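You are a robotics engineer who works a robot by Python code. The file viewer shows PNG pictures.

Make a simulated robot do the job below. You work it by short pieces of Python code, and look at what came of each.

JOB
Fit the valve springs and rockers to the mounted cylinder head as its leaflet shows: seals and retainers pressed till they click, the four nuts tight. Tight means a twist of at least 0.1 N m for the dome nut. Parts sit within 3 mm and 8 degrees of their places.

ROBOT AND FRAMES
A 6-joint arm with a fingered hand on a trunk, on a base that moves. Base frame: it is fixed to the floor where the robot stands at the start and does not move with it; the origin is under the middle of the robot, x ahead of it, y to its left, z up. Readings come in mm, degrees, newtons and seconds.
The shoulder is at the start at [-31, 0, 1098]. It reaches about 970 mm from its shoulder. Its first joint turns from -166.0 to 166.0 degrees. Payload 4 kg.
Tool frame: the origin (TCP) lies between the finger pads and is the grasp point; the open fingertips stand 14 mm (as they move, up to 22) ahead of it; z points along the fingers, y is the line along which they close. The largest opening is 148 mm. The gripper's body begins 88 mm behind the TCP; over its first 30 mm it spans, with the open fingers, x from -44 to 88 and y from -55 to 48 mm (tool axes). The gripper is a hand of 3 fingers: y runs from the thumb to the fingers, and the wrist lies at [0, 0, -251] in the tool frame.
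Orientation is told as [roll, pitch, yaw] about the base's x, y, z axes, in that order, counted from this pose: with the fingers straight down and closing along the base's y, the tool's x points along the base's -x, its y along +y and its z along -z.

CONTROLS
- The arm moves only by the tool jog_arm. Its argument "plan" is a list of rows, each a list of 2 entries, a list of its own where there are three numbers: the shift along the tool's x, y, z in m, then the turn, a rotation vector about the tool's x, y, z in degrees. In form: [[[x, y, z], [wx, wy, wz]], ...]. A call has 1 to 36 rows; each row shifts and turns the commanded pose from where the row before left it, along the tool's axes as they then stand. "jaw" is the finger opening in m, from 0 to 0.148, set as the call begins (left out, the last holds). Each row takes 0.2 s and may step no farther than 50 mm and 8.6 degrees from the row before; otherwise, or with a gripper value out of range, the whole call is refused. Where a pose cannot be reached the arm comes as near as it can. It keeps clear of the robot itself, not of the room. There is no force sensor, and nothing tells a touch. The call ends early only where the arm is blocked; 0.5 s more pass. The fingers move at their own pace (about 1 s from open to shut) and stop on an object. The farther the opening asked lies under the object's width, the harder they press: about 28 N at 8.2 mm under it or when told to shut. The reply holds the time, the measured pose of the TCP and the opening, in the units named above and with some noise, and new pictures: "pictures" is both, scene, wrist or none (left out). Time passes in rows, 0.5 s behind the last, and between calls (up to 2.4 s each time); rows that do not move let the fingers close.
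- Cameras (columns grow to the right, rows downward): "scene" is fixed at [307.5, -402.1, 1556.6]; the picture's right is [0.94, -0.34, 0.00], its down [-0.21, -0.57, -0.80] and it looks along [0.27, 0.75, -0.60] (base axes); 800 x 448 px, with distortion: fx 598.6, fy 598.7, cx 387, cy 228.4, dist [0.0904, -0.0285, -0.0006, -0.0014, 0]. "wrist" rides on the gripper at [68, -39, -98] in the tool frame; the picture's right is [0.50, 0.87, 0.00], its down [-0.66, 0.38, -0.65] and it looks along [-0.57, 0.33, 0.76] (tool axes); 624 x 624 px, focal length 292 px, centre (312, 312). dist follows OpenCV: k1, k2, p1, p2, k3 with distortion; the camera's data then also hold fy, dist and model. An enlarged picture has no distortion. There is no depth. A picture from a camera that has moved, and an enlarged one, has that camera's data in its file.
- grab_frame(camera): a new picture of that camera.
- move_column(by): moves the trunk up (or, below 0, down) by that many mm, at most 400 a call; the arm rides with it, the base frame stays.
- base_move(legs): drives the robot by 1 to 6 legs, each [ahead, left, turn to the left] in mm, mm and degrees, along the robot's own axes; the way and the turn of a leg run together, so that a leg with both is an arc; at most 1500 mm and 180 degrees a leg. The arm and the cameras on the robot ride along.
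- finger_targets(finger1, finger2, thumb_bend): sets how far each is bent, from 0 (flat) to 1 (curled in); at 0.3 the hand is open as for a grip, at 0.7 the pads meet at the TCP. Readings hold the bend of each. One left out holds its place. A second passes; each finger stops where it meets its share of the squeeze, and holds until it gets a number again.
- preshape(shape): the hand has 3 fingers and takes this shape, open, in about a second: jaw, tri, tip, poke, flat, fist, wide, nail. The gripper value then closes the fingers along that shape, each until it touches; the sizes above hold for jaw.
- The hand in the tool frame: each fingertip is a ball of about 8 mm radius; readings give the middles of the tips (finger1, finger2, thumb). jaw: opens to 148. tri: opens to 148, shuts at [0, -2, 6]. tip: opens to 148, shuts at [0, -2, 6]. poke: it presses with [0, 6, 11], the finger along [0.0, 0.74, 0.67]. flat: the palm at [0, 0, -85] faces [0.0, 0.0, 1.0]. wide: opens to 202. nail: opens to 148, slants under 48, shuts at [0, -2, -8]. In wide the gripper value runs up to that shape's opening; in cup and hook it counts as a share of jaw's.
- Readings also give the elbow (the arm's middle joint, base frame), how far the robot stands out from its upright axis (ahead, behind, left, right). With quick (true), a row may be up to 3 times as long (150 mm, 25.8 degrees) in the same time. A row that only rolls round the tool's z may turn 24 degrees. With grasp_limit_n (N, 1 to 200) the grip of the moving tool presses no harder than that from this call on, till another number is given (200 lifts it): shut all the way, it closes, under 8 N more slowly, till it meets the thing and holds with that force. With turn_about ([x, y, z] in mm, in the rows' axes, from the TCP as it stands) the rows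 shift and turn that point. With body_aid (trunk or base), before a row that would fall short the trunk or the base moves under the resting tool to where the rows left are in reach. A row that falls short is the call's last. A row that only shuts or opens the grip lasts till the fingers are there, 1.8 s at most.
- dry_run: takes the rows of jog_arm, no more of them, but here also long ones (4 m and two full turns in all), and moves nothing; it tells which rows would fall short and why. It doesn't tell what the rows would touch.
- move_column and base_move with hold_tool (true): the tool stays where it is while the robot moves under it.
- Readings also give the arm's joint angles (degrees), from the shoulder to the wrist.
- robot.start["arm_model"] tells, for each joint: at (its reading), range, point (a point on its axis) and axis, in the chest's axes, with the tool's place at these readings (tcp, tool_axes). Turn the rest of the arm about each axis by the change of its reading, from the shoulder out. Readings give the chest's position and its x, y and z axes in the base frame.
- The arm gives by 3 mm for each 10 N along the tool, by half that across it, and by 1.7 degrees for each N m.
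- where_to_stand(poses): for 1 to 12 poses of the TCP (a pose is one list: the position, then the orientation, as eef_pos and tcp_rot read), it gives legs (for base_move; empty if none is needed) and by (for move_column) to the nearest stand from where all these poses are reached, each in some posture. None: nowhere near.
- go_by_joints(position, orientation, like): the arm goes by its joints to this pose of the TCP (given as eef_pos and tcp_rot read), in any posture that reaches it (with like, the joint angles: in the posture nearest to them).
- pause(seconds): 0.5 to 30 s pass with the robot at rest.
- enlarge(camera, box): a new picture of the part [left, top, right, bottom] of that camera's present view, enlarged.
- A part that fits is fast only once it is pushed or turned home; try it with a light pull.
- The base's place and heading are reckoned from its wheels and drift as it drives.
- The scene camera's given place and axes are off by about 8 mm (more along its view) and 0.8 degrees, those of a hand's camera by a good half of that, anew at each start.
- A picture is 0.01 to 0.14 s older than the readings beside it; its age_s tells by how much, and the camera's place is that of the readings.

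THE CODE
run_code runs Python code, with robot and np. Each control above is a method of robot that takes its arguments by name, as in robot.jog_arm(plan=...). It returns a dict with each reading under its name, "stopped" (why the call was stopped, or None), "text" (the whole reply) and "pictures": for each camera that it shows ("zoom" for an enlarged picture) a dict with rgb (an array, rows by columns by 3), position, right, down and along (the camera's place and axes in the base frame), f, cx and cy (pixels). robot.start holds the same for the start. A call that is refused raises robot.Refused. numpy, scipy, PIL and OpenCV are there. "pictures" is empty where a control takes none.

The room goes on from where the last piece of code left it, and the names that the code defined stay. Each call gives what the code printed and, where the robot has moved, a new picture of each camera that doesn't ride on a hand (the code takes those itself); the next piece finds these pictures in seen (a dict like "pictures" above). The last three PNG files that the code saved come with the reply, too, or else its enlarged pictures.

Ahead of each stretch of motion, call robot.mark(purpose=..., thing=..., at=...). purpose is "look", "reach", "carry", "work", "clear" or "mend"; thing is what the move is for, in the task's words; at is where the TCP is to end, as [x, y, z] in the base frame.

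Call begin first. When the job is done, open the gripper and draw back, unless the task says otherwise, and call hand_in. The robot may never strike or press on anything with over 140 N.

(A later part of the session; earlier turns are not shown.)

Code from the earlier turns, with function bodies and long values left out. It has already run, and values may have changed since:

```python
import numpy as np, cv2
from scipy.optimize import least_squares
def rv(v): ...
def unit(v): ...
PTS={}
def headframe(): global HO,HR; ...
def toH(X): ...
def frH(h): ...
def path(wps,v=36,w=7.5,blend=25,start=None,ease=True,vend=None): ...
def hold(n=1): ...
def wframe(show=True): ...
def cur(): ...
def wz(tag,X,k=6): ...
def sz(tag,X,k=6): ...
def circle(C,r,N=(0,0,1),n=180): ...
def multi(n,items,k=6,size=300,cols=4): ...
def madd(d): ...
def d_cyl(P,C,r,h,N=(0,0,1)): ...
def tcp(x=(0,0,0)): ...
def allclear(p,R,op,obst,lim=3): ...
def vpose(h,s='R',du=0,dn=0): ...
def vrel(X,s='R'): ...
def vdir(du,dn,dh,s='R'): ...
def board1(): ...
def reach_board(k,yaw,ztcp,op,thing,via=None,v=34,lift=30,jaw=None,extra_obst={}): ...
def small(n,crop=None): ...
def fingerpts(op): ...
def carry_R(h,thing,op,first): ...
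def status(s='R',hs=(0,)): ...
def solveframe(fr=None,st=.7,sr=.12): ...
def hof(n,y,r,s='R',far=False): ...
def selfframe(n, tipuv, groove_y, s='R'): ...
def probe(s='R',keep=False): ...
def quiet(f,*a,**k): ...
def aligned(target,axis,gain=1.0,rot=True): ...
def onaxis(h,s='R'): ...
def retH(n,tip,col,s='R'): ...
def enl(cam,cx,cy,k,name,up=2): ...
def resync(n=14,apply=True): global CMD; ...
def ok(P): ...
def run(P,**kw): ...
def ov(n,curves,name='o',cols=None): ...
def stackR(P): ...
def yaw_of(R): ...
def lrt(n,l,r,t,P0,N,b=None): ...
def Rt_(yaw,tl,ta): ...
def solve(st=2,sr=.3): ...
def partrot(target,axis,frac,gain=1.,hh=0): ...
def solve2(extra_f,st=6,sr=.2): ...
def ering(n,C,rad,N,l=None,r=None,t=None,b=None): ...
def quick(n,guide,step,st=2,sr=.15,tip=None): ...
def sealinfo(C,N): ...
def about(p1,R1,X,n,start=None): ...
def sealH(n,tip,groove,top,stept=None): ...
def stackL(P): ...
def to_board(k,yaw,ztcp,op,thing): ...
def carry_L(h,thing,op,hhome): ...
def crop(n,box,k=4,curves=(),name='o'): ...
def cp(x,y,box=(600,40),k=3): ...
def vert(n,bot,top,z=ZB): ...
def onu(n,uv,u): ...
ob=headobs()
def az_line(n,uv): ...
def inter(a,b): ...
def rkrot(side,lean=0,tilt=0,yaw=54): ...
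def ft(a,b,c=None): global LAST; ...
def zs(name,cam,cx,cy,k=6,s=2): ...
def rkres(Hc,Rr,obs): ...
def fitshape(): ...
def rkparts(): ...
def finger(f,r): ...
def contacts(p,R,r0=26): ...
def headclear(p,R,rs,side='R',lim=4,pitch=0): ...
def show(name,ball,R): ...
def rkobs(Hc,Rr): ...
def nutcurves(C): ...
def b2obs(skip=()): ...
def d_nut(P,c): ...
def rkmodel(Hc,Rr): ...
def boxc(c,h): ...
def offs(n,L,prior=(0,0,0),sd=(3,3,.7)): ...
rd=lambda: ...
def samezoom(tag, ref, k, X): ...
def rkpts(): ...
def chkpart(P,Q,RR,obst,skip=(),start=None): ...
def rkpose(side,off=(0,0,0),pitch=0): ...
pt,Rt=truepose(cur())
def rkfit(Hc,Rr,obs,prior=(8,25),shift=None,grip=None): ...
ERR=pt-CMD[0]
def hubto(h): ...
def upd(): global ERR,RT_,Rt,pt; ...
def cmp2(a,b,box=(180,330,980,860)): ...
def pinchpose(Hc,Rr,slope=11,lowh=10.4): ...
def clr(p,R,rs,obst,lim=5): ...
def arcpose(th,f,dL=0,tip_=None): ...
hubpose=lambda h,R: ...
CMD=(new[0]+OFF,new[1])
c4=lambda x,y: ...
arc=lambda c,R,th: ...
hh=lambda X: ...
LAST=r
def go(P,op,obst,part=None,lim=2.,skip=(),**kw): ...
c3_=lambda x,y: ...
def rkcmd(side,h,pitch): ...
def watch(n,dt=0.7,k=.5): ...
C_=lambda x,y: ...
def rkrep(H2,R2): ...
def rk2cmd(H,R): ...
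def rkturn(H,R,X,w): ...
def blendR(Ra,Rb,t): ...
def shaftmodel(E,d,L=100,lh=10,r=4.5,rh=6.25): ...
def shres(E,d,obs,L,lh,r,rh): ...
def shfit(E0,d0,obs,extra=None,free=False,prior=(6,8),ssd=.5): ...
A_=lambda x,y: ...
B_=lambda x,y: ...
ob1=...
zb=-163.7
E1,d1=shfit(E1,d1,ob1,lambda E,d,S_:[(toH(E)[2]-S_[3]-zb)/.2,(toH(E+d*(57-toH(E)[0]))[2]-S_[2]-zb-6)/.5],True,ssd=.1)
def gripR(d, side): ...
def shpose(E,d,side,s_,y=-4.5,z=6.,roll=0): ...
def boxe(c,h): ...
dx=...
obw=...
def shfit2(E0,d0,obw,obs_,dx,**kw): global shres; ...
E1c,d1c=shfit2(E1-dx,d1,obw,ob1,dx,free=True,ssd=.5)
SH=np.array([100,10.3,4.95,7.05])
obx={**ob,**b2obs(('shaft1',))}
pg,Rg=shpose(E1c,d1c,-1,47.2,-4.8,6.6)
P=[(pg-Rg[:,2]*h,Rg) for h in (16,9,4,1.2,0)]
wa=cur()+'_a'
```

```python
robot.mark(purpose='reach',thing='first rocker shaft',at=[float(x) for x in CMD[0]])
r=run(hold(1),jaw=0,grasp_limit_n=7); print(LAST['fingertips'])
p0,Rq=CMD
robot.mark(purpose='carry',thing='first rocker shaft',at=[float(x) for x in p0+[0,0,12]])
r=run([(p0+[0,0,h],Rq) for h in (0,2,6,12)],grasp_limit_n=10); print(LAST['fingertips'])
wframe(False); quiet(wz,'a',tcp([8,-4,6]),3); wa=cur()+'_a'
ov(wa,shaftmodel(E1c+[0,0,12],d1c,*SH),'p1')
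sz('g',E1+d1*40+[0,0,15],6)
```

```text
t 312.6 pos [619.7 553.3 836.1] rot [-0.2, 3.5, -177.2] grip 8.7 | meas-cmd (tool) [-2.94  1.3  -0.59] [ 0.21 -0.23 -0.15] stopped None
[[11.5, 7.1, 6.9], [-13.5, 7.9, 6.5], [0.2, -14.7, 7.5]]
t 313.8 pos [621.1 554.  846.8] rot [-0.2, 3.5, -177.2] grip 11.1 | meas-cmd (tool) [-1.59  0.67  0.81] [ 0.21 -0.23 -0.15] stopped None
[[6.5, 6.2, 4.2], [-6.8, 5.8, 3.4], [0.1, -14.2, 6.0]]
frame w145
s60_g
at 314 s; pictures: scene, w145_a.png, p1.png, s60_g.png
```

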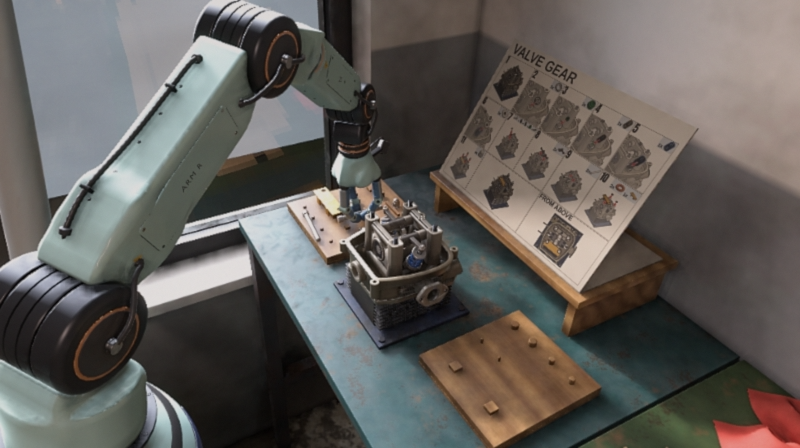

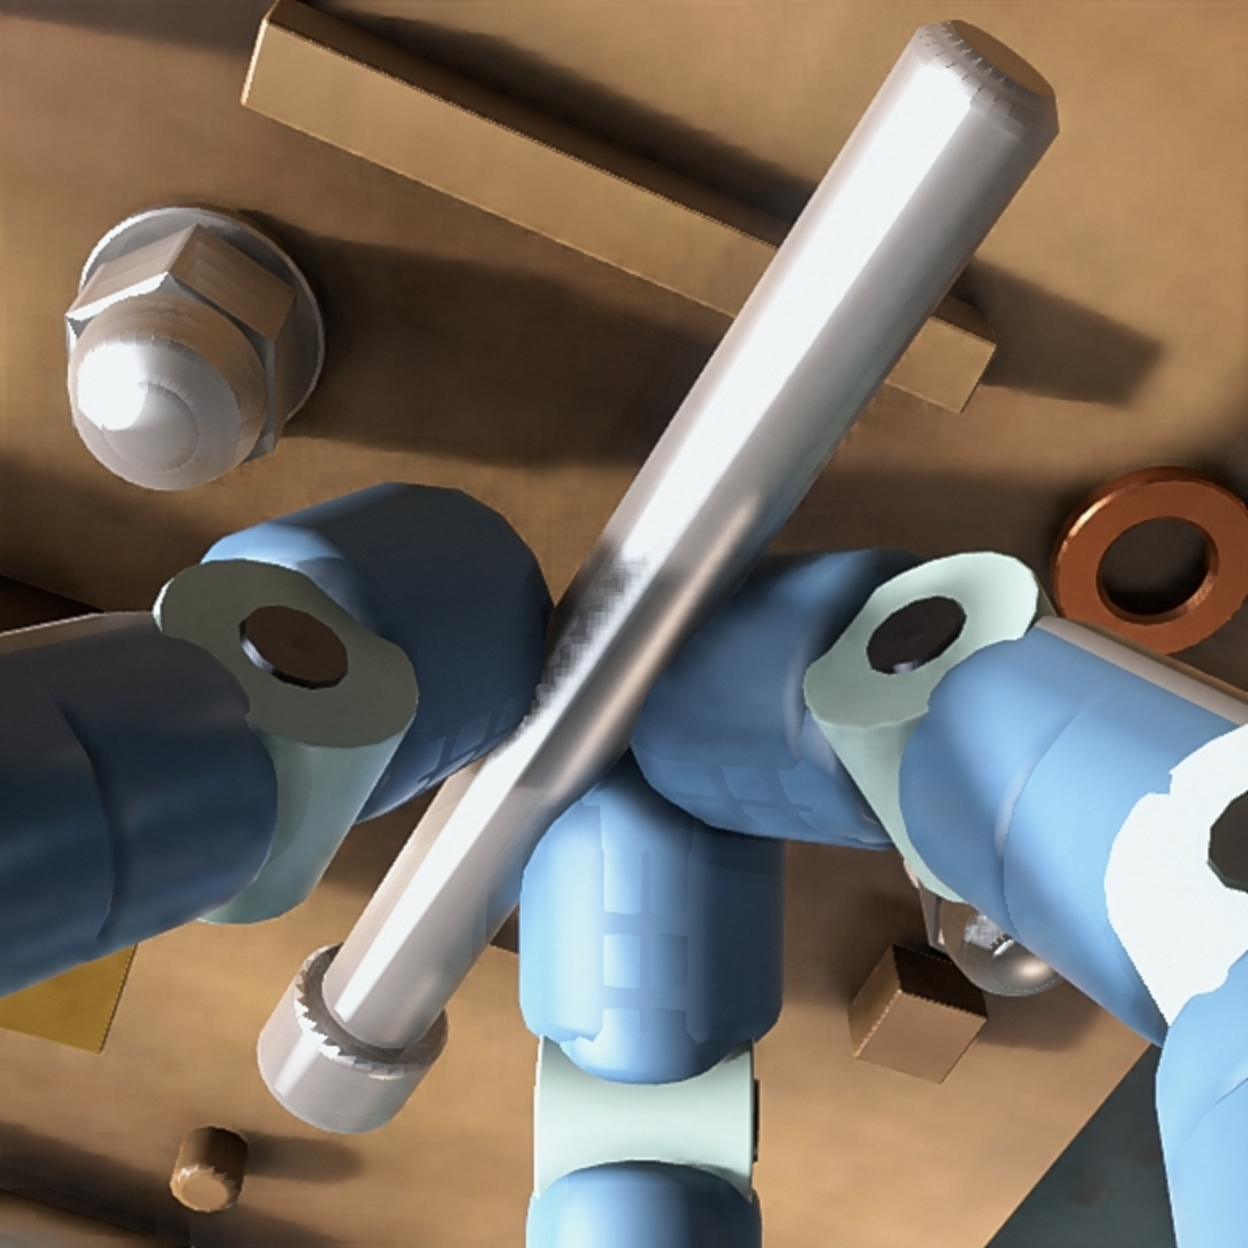

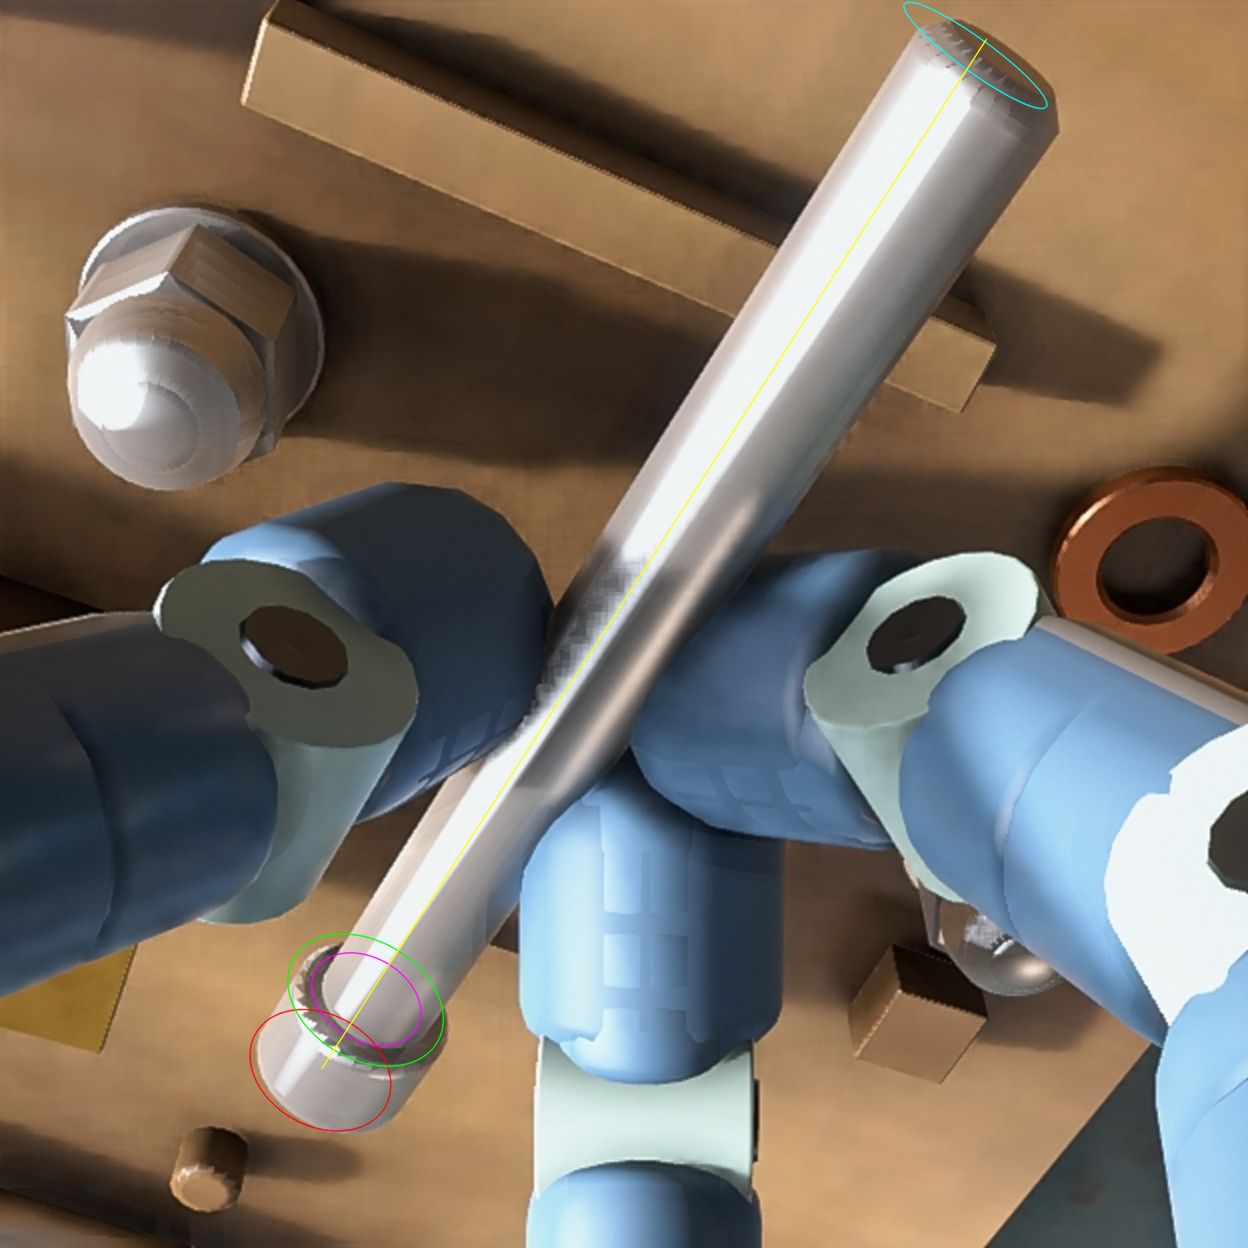

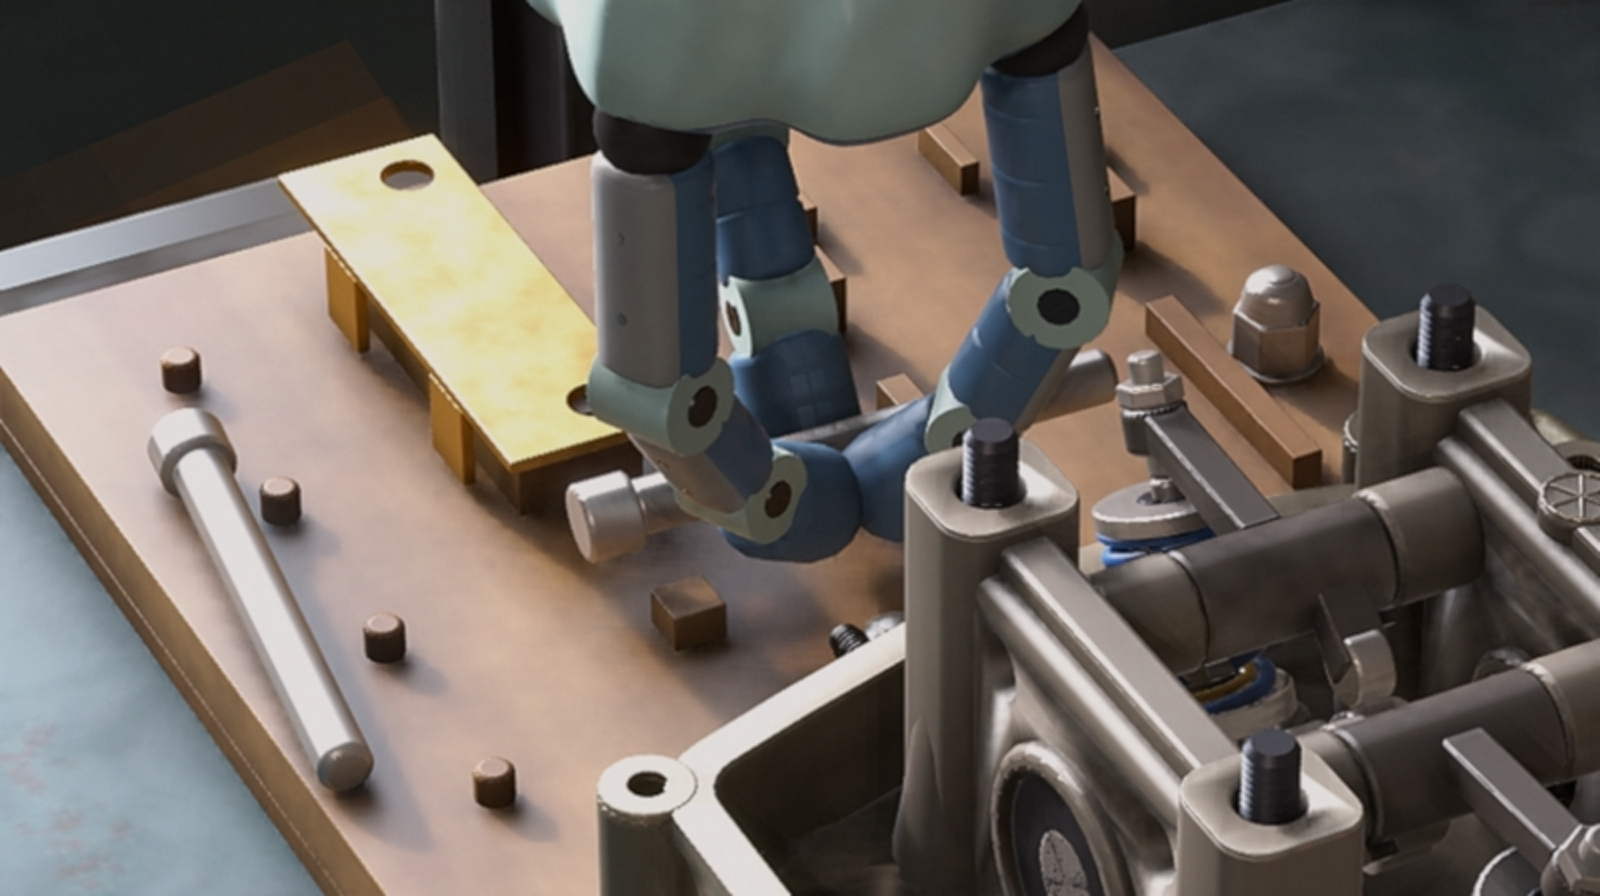

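```python
obw=[(wa,'sil',(900,55)),(wa,'sil',(740,308)),(wa,'sil',(620,503)),(wa,'sil',(400,850)),(wa,'sil',(345,945)),(wa,'sil',(1040,157)),(wa,'sil',(890,374)),(wa,'sil',(790,520)),(wa,'sil',(480,958)),(wa,'silh',(275,1003)),(wa,'silh',(420,1083)),(wa,'pt',(1003,53),'tip'),(wa,'circ',(345,1132),'end')]
Ec,dc=shfit(E1c+[0,0,12],d1c,obw,extra=lambda E,d,S_:[(((E+d*47-CMD[0])@CMD[1])[2]-6.8)/.7,((d@CMD[1])[2])/.02])
EIN=(Ec-CMD[0])@CMD[1]; DIN=dc@CMD[1]; print('in hand',EIN.round(2),DIN.round(3),(EIN+DIN*100).round(2))
def minrot(a,b):
    c=np.cross(a,b); s_=np.linalg.norm(c); return np.eye(3) if s_<1e-9 else rv(c/s_*np.degrees(np.arctan2(s_,a@b)))
def shcmd(tip,side,roll,dirH=(1,0,0),err=None):
    d=HR@unit(np.array(dirH,float)); R=rv(d*roll)@gripR(d,side); R=minrot(R@DIN,d)@R
    return frH(tip)-R@(EIN+DIN*100)-(ERR if err is None else err),R
def shpts(): 
    s_=np.r_[2,5,8,np.linspace(14,96,18)]; return EIN+s_[:,None]*DIN,np.r_[7.5,7.5,7.5,[5.2]*18]
pa,Ra=shcmd([-52,22.7,-26.7],-1,-15,err=HR@[0,-1.2,-1.2])
p0,Rq=CMD
P=path([(p0+[0,0,25],Rq),(frH([-40,195,-70]),blendR(Rq,Ra,.4)),(pa+HR@[-8,70,10],Ra),(pa+HR@[-6,15,2],Ra),(pa,Ra)],v=34,blend=30)
o2={**ob,**b2obs(('shaft1',))}
robot.mark(purpose='carry',thing='first rocker shaft',at=[float(x) for x in pa])
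r=go(P,8,o2,part=shpts(),lim=3); print(LAST['fingertips'])
wframe(True)
sz('h',frH([-70,22.7,-26.7]),6)
```

```text
res [-0.1  0.7 -0.2  1.1 -0.8 -0.1  0.8  1.8  0.8  1.3  0.1  1.   0.6 -0.2 -1.  -0.7] sd [0.18 0.12 0.27 0.47 0.16] shift [0. 0. 0.] dims [100.    10.3    4.95   7.05]
head [ -17.39  229.22 -145.38] tip [  81.78  218.98 -137.57] dir [ 0.99 -0.1   0.08]
in hand [-47.13  -3.9    6.73] [ 1.    0.   -0.01] [52.86 -3.71  5.41]
rows 12 least clearance (14.4, 'nutA:f2.0', 0)
part clearance (6.0, 'towerNL', 10)
t 316.6 pos [517.8 338.  962.3] rot [14.8, -0.9, -171.7] grip 10.7 | meas-cmd (tool) [-2.06 -0.43  2.39] [ 0.2  -0.15  0.  ] stopped None
[[6.5, 6.2, 4.2], [-7.1, 6.1, 3.6], [0.1, -14.2, 6.0]]
frame w146
s61_h
at 317 s; pictures: scene, w146.png, s61_h.png
```

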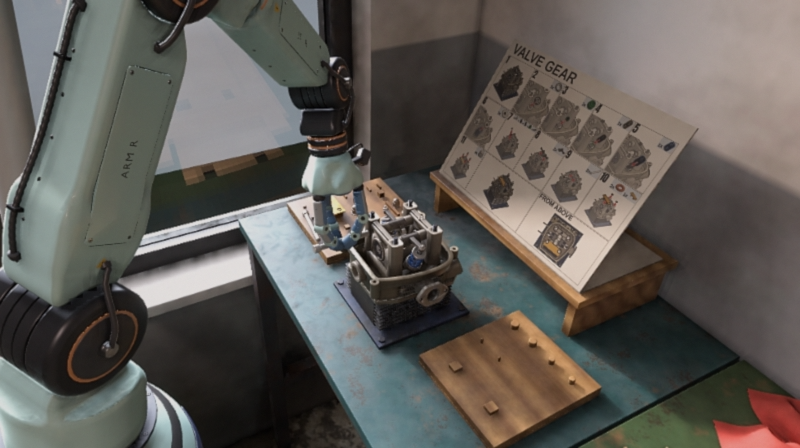

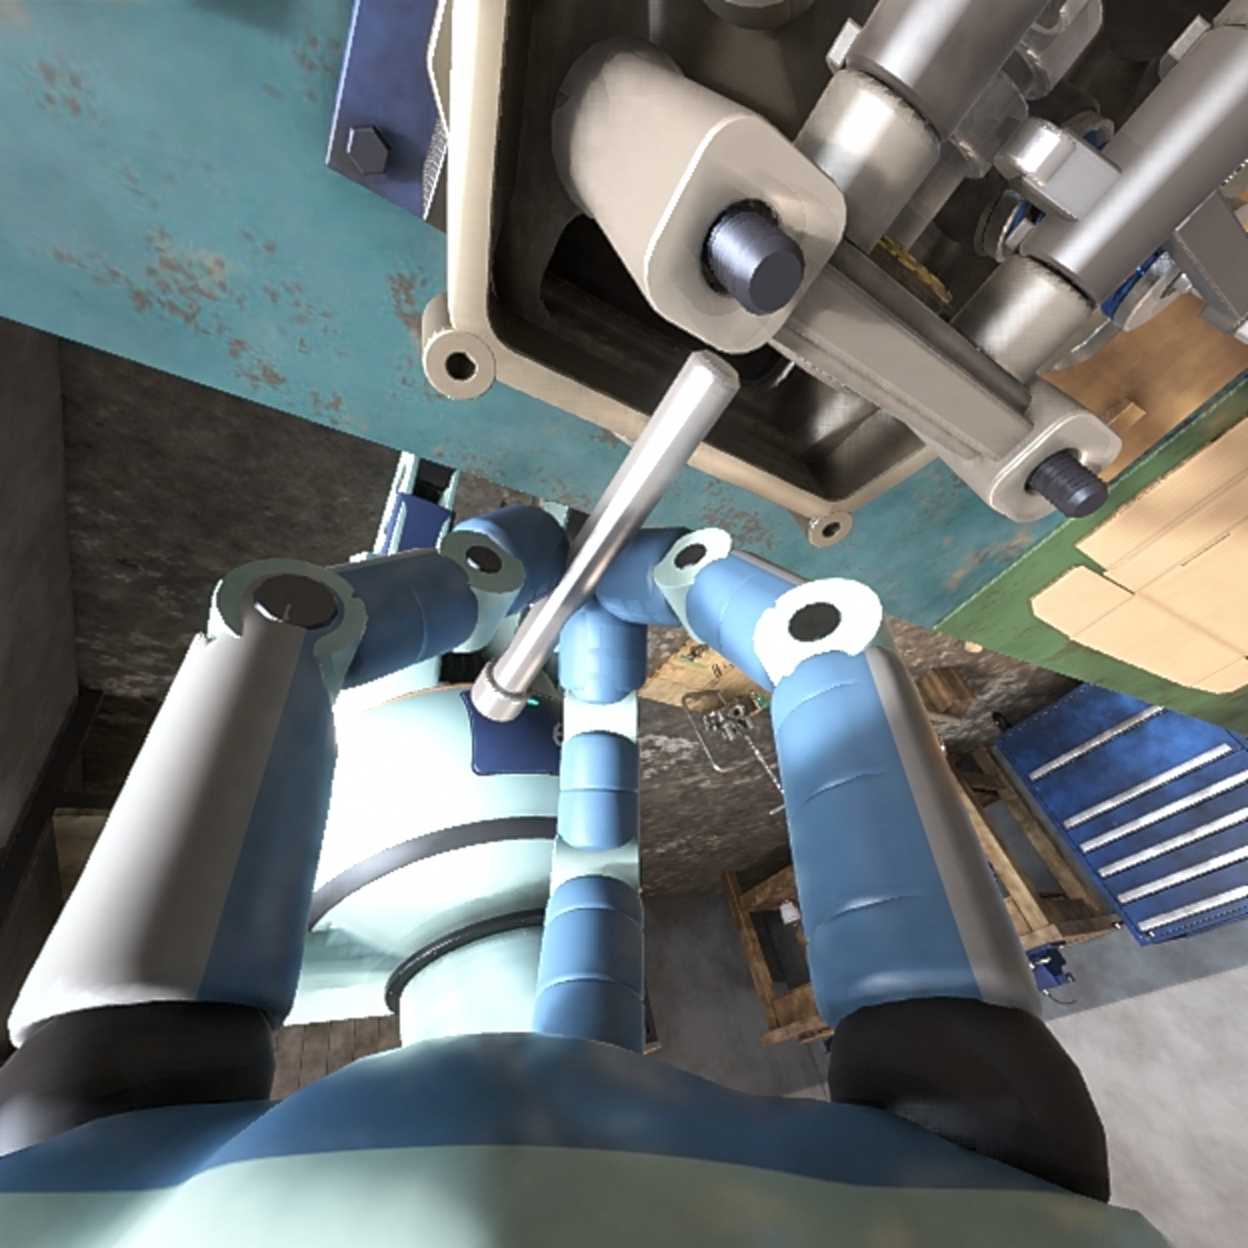

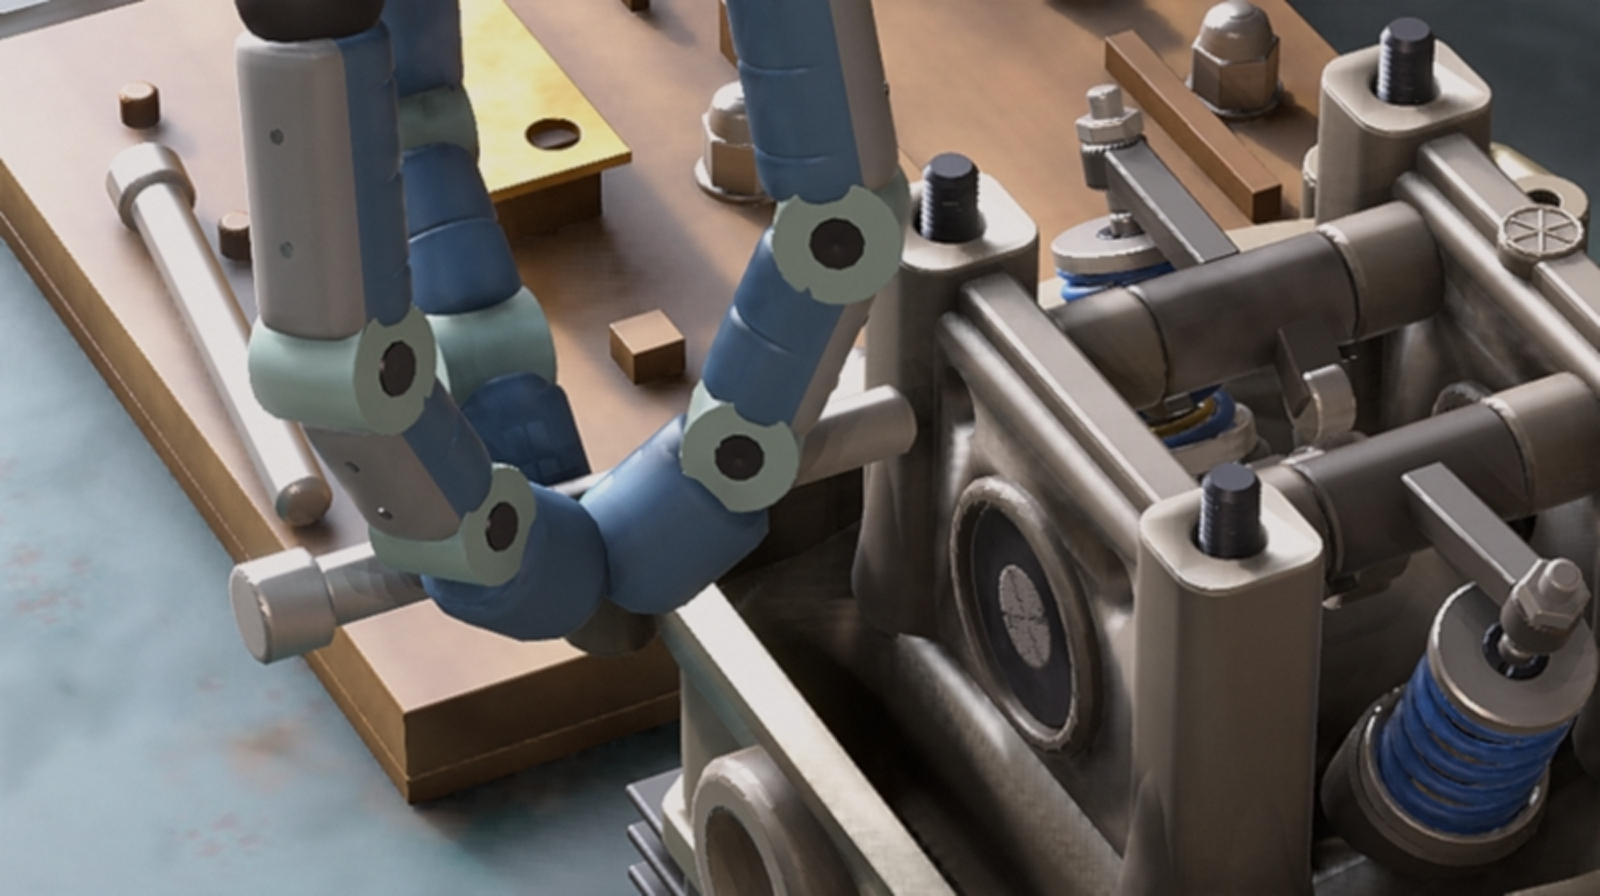

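```python
quiet(wz,'a',tcp([8,-4,6]),3); wa=cur()+'_a'
quiet(wz,'k',frH([-28,18,-24]),3.5); wk=cur()+'_k'
multi('wrist',[(n,PTS[n]) for n in ['studNL','studNR','earNL','earNR']],k=4)
```

```text
at 317 s; pictures: w146_a.png, w146_k.png, multi.png
```

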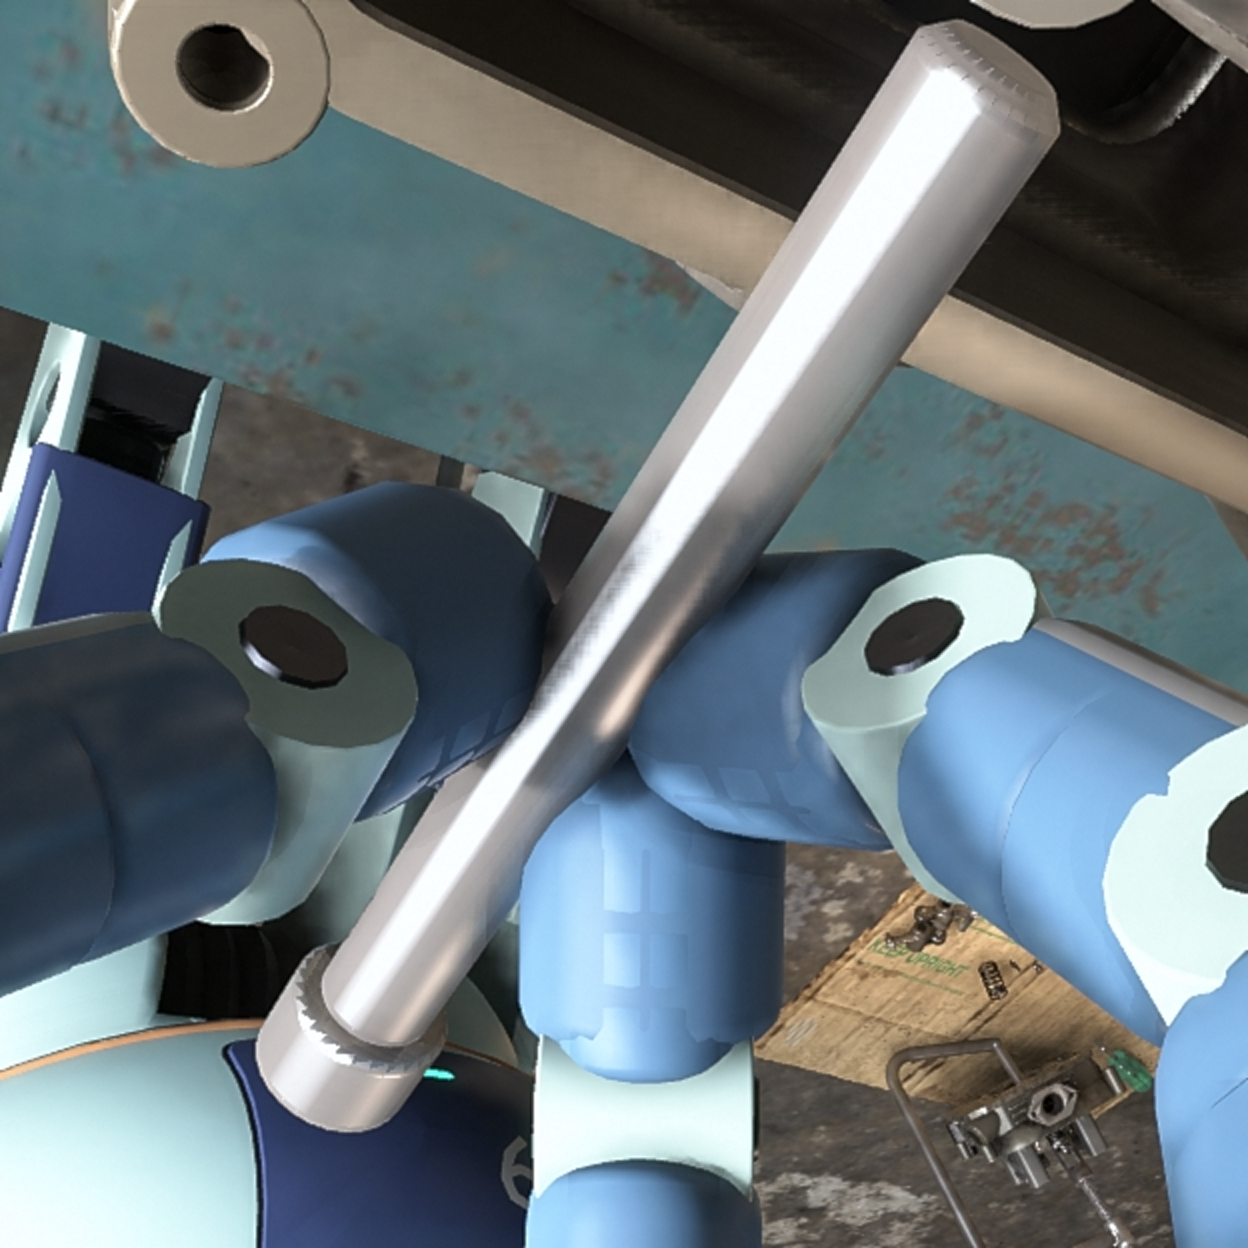

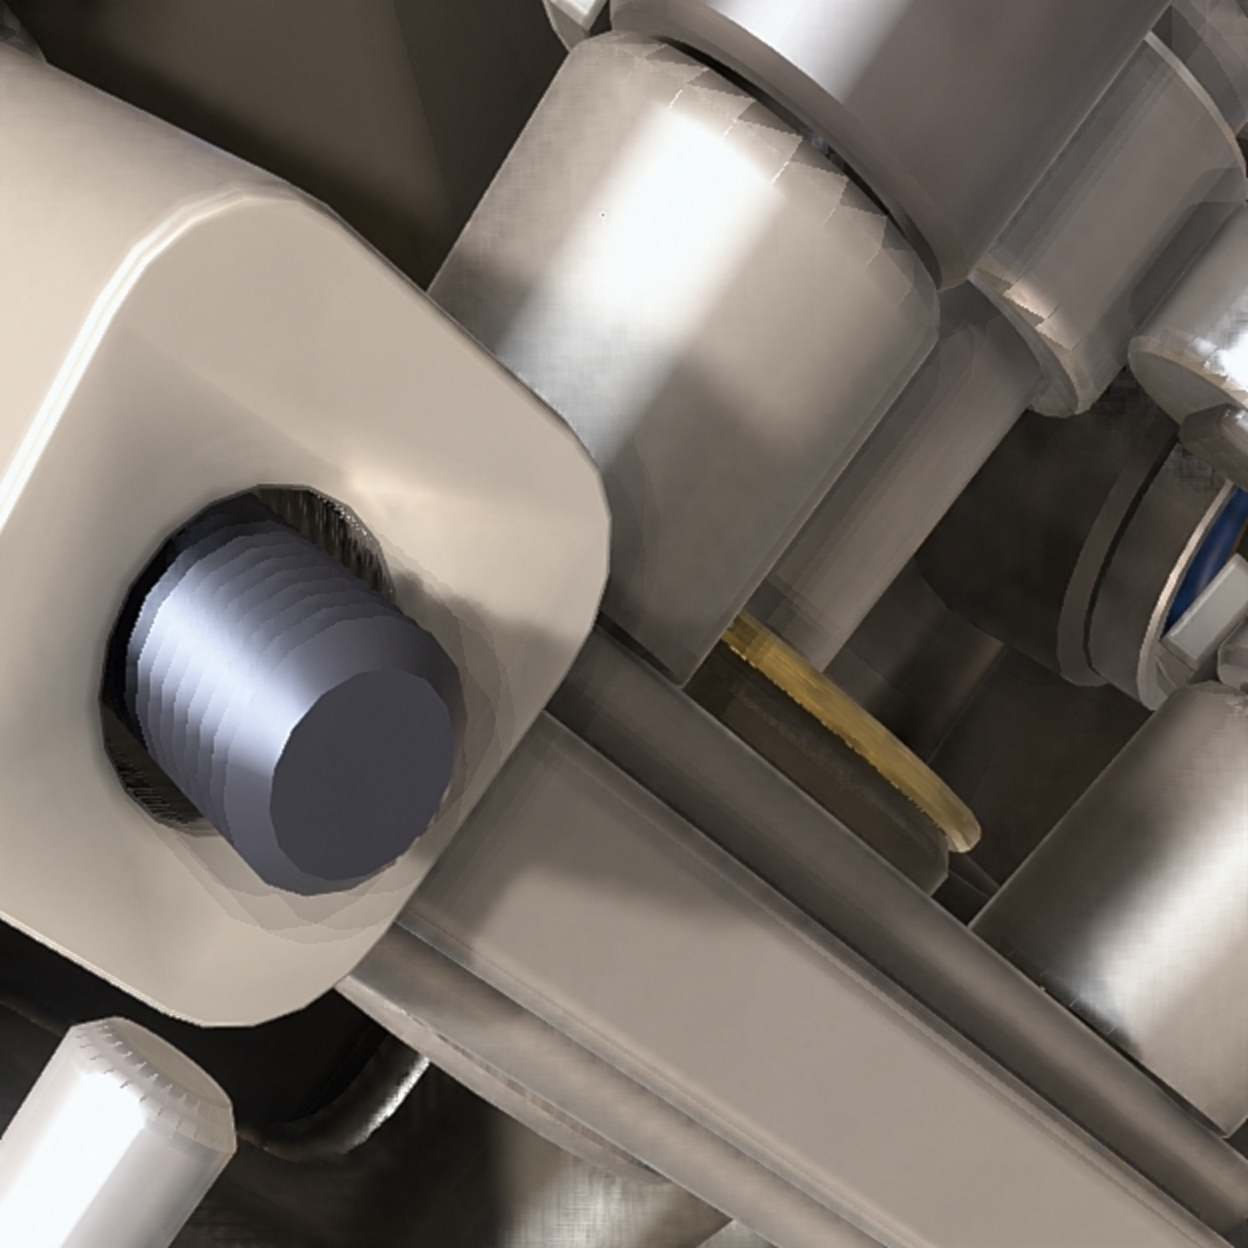

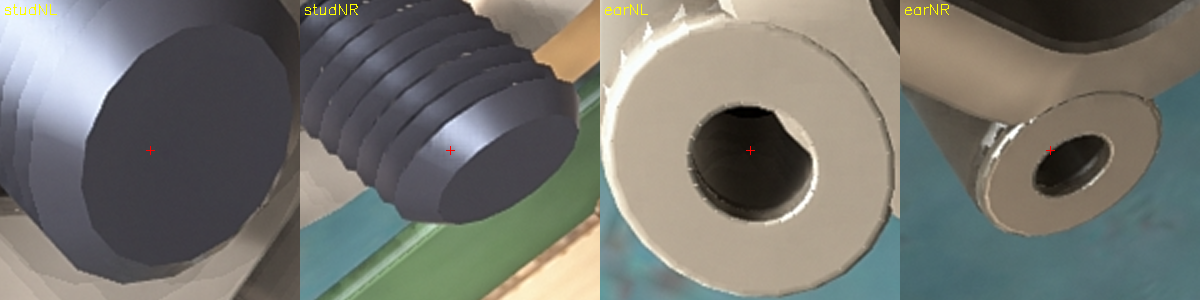

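```python
madd({'studNL':(187,145),'studNR':(508,168),'earNL':(752,163),'earNR':(1073,165)}); upd()
sn='s61_h'
crop(sn,(760,260,1240,520),3,[],'p1'); crop(sn,(200,480,480,700),3,[],'p2')
```

```text
w146 [ 0.23 -0.16 -0.14 -0.74 -0.92 -2.24] res px [ 0. -1. -0.  1. -0. -1. -1.  1.]
true-cmd (head frame) [-0.72 -0.31 -2.69] hub [-105.45  -12.94  -43.59]
at 317 s; pictures: p1.png, p2.png
```

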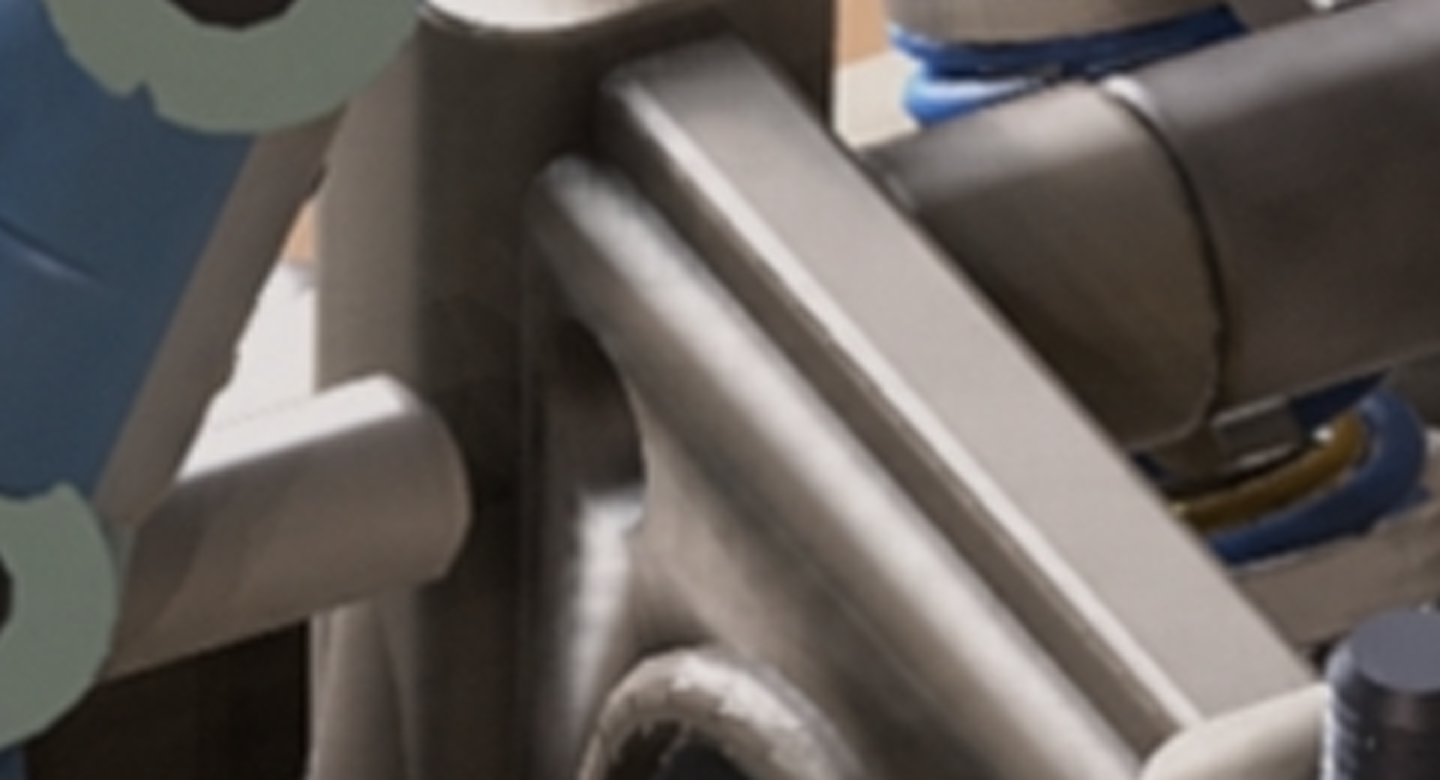

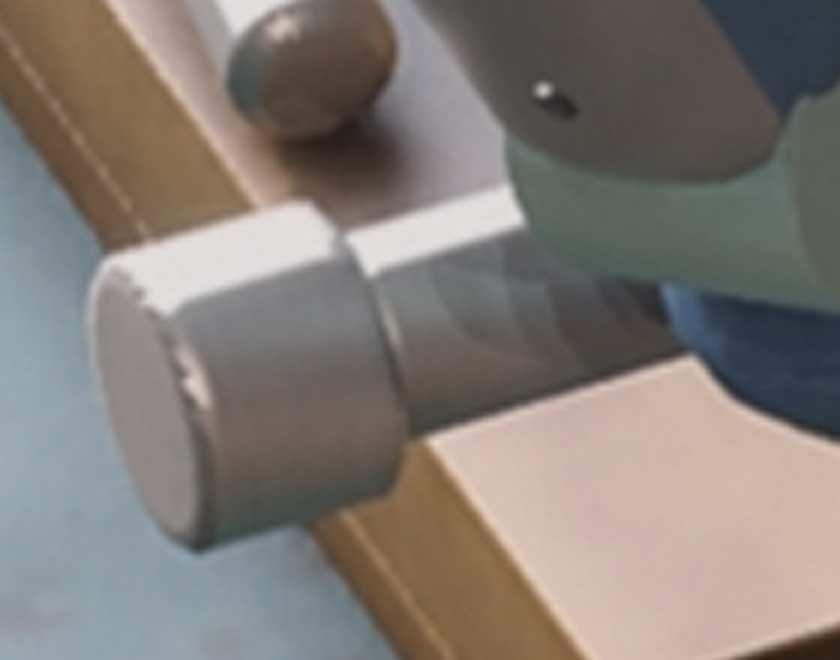

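```python
A_=lambda x,y:cp(x,y,(760,260),3); B_=lambda x,y:cp(x,y,(200,480),3)
shw=[(900,53),(740,308),(620,501),(400,850),(345,943),(1040,157),(890,376),(790,520),(478,958)]
obw=[(wa,'sil',q) for q in shw]+[(wa,'silh',(275,1003)),(wa,'silh',(420,1083)),(wa,'pt',(1003,53),'tip'),(wa,'circ',(345,1132),'end')]
obs_=[(sn,'sil',A_(240,419)),(sn,'sil',A_(350,382)),(sn,'sil',A_(150,669)),(sn,'sil',A_(400,590)),(sn,'circ',A_(470,500),'tip'),(sn,'pt',B_(146,405),0),(sn,'sil',B_(440,204)),(sn,'sil',B_(470,426)),(sn,'sil',B_(660,362)),(sn,'silh',B_(220,221)),(sn,'silh',B_(300,523))]
Es,ds=shfit(pt+Rt@EIN,Rt@DIN,obw+obs_,ssd=.05)
print('in hand',((Es-pt)@Rt).round(2),(ds@Rt).round(3),'was',EIN.round(2),DIN.round(3))
def axfit(v0,obs,r0=8.3):
    def f(x): return np.r_[shres(frH([0,x[0],x[1]]),HR[:,0],obs,100,10,x[2],7),(x[2]-r0)*3]
    s=least_squares(f,[v0,-26.7,r0]); print('axis v,z,r',s.x.round(2),'res',s.fun.round(1)); return s.x
axL=axfit(22.7,[(wk,'sil',(560,72)),(wk,'sil',(440,270)),(wk,'sil',(925,352)),(wk,'sil',(700,662)),(sn,'sil',A_(900,136)),(sn,'sil',A_(1050,90)),(sn,'sil',A_(1150,445))])
ov(sn,[circle(frH([u,axL[0],axL[1]]),r_,HR[:,0]) for u,r_ in((-43,5.3),(-15.2,8.3),(15.2,8.3))]+shaftmodel(Es,ds,*SH),'p1')
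```

```text
res [ 0.2  0.4  0.1  0.8 -0.6 -0.1  1.4  1.8 -0.1  0.9 -0.1  2.3 -1.7 -2.3 -0.9  0.3  0.7 -0.   2.4 -4.4  2.1 -0.3  0.8 -1.1 -0.1 -0.5] sd [0.07 0.08 0.08 0.07 0.06] shift [0. 0. 0.] dims [100.    10.3    4.95   7.05]
head [-152.36   24.19  -27.61] tip [-52.36  23.66 -27.75] dir [ 1.   -0.01 -0.  ]
in hand [-46.81  -4.17   5.9 ] [ 1.    0.   -0.01] was [-47.13  -3.9    6.73] [ 1.    0.   -0.01]
axis v,z,r [ 23.12 -27.58   8.73] res [-0.7  0.9 -0.6  0.8 -0.2 -0.1 -0.2  1.3]
at 317 s; pictures: p1.png
```

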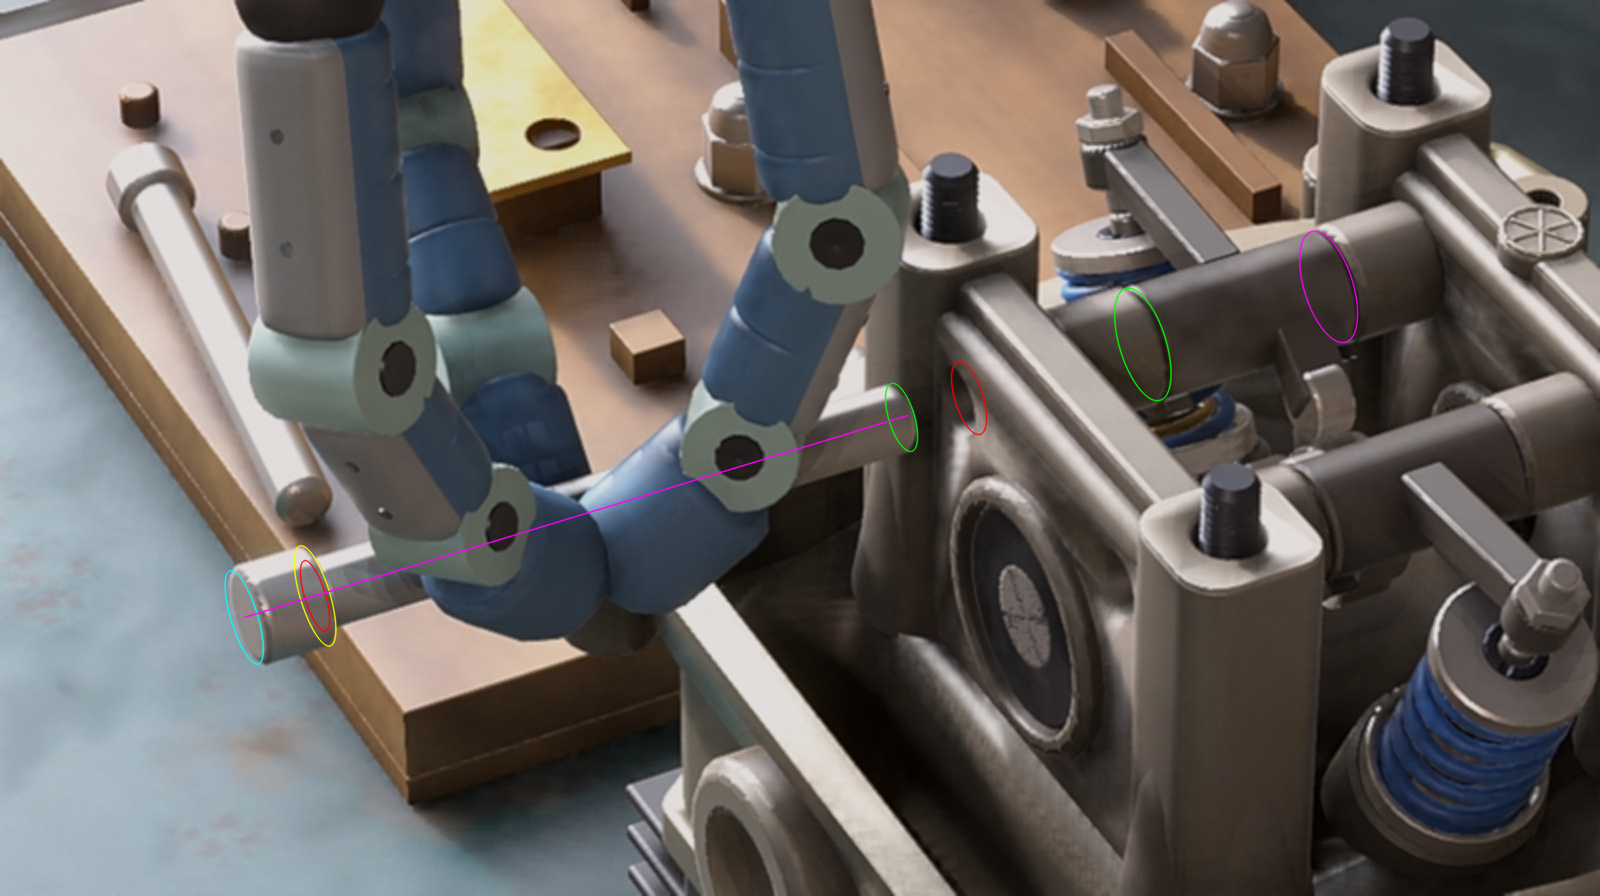

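```python
EIN=(Es-pt)@Rt; DIN=ds@Rt; dR=Rt@CMD[1].T
def shcmd2(tip,dirH=(1,0,0),roll=0):
    d=HR@unit(np.array(dirH,float)); R=rv(d*roll)@minrot(Rt@DIN,d)@Rt
    return frH(tip)-R@(EIN+DIN*100)-ERR,dR.T@R
P=[shcmd2([u,22.95,-27.15]) for u in (-50,-47,-45,-43,-41,-39)]
robot.mark(purpose='work',thing='first rocker shaft',at=[float(x) for x in P[-1][0]])
r=go(P,3,ob); print(LAST['fingertips'])
wframe(False); quiet(wz,'a',tcp([8,-4,6]),3); wa=cur()+'_a'
sz('h',frH([-70,22.7,-26.7]),6)
multi('wrist',[(n,PTS[n]) for n in ['studNL','studNR','earNL','earNR']],k=3)
```

```text
rows 6 least clearance (14.7, 'wall-1:f0.1', 5)
t 318.4 pos [532.9 339.  964. ] rot [15.0, -0.9, -171.2] grip 10.7 | meas-cmd (tool) [-0.35  0.1   1.29] [-0.   -0.17 -0.21] stopped None
[[6.5, 6.2, 4.2], [-7.1, 6.1, 3.6], [0.1, -14.2, 6.0]]
frame w147
s62_h
at 318 s; pictures: scene, w147_a.png, s62_h.png, multi.png
```

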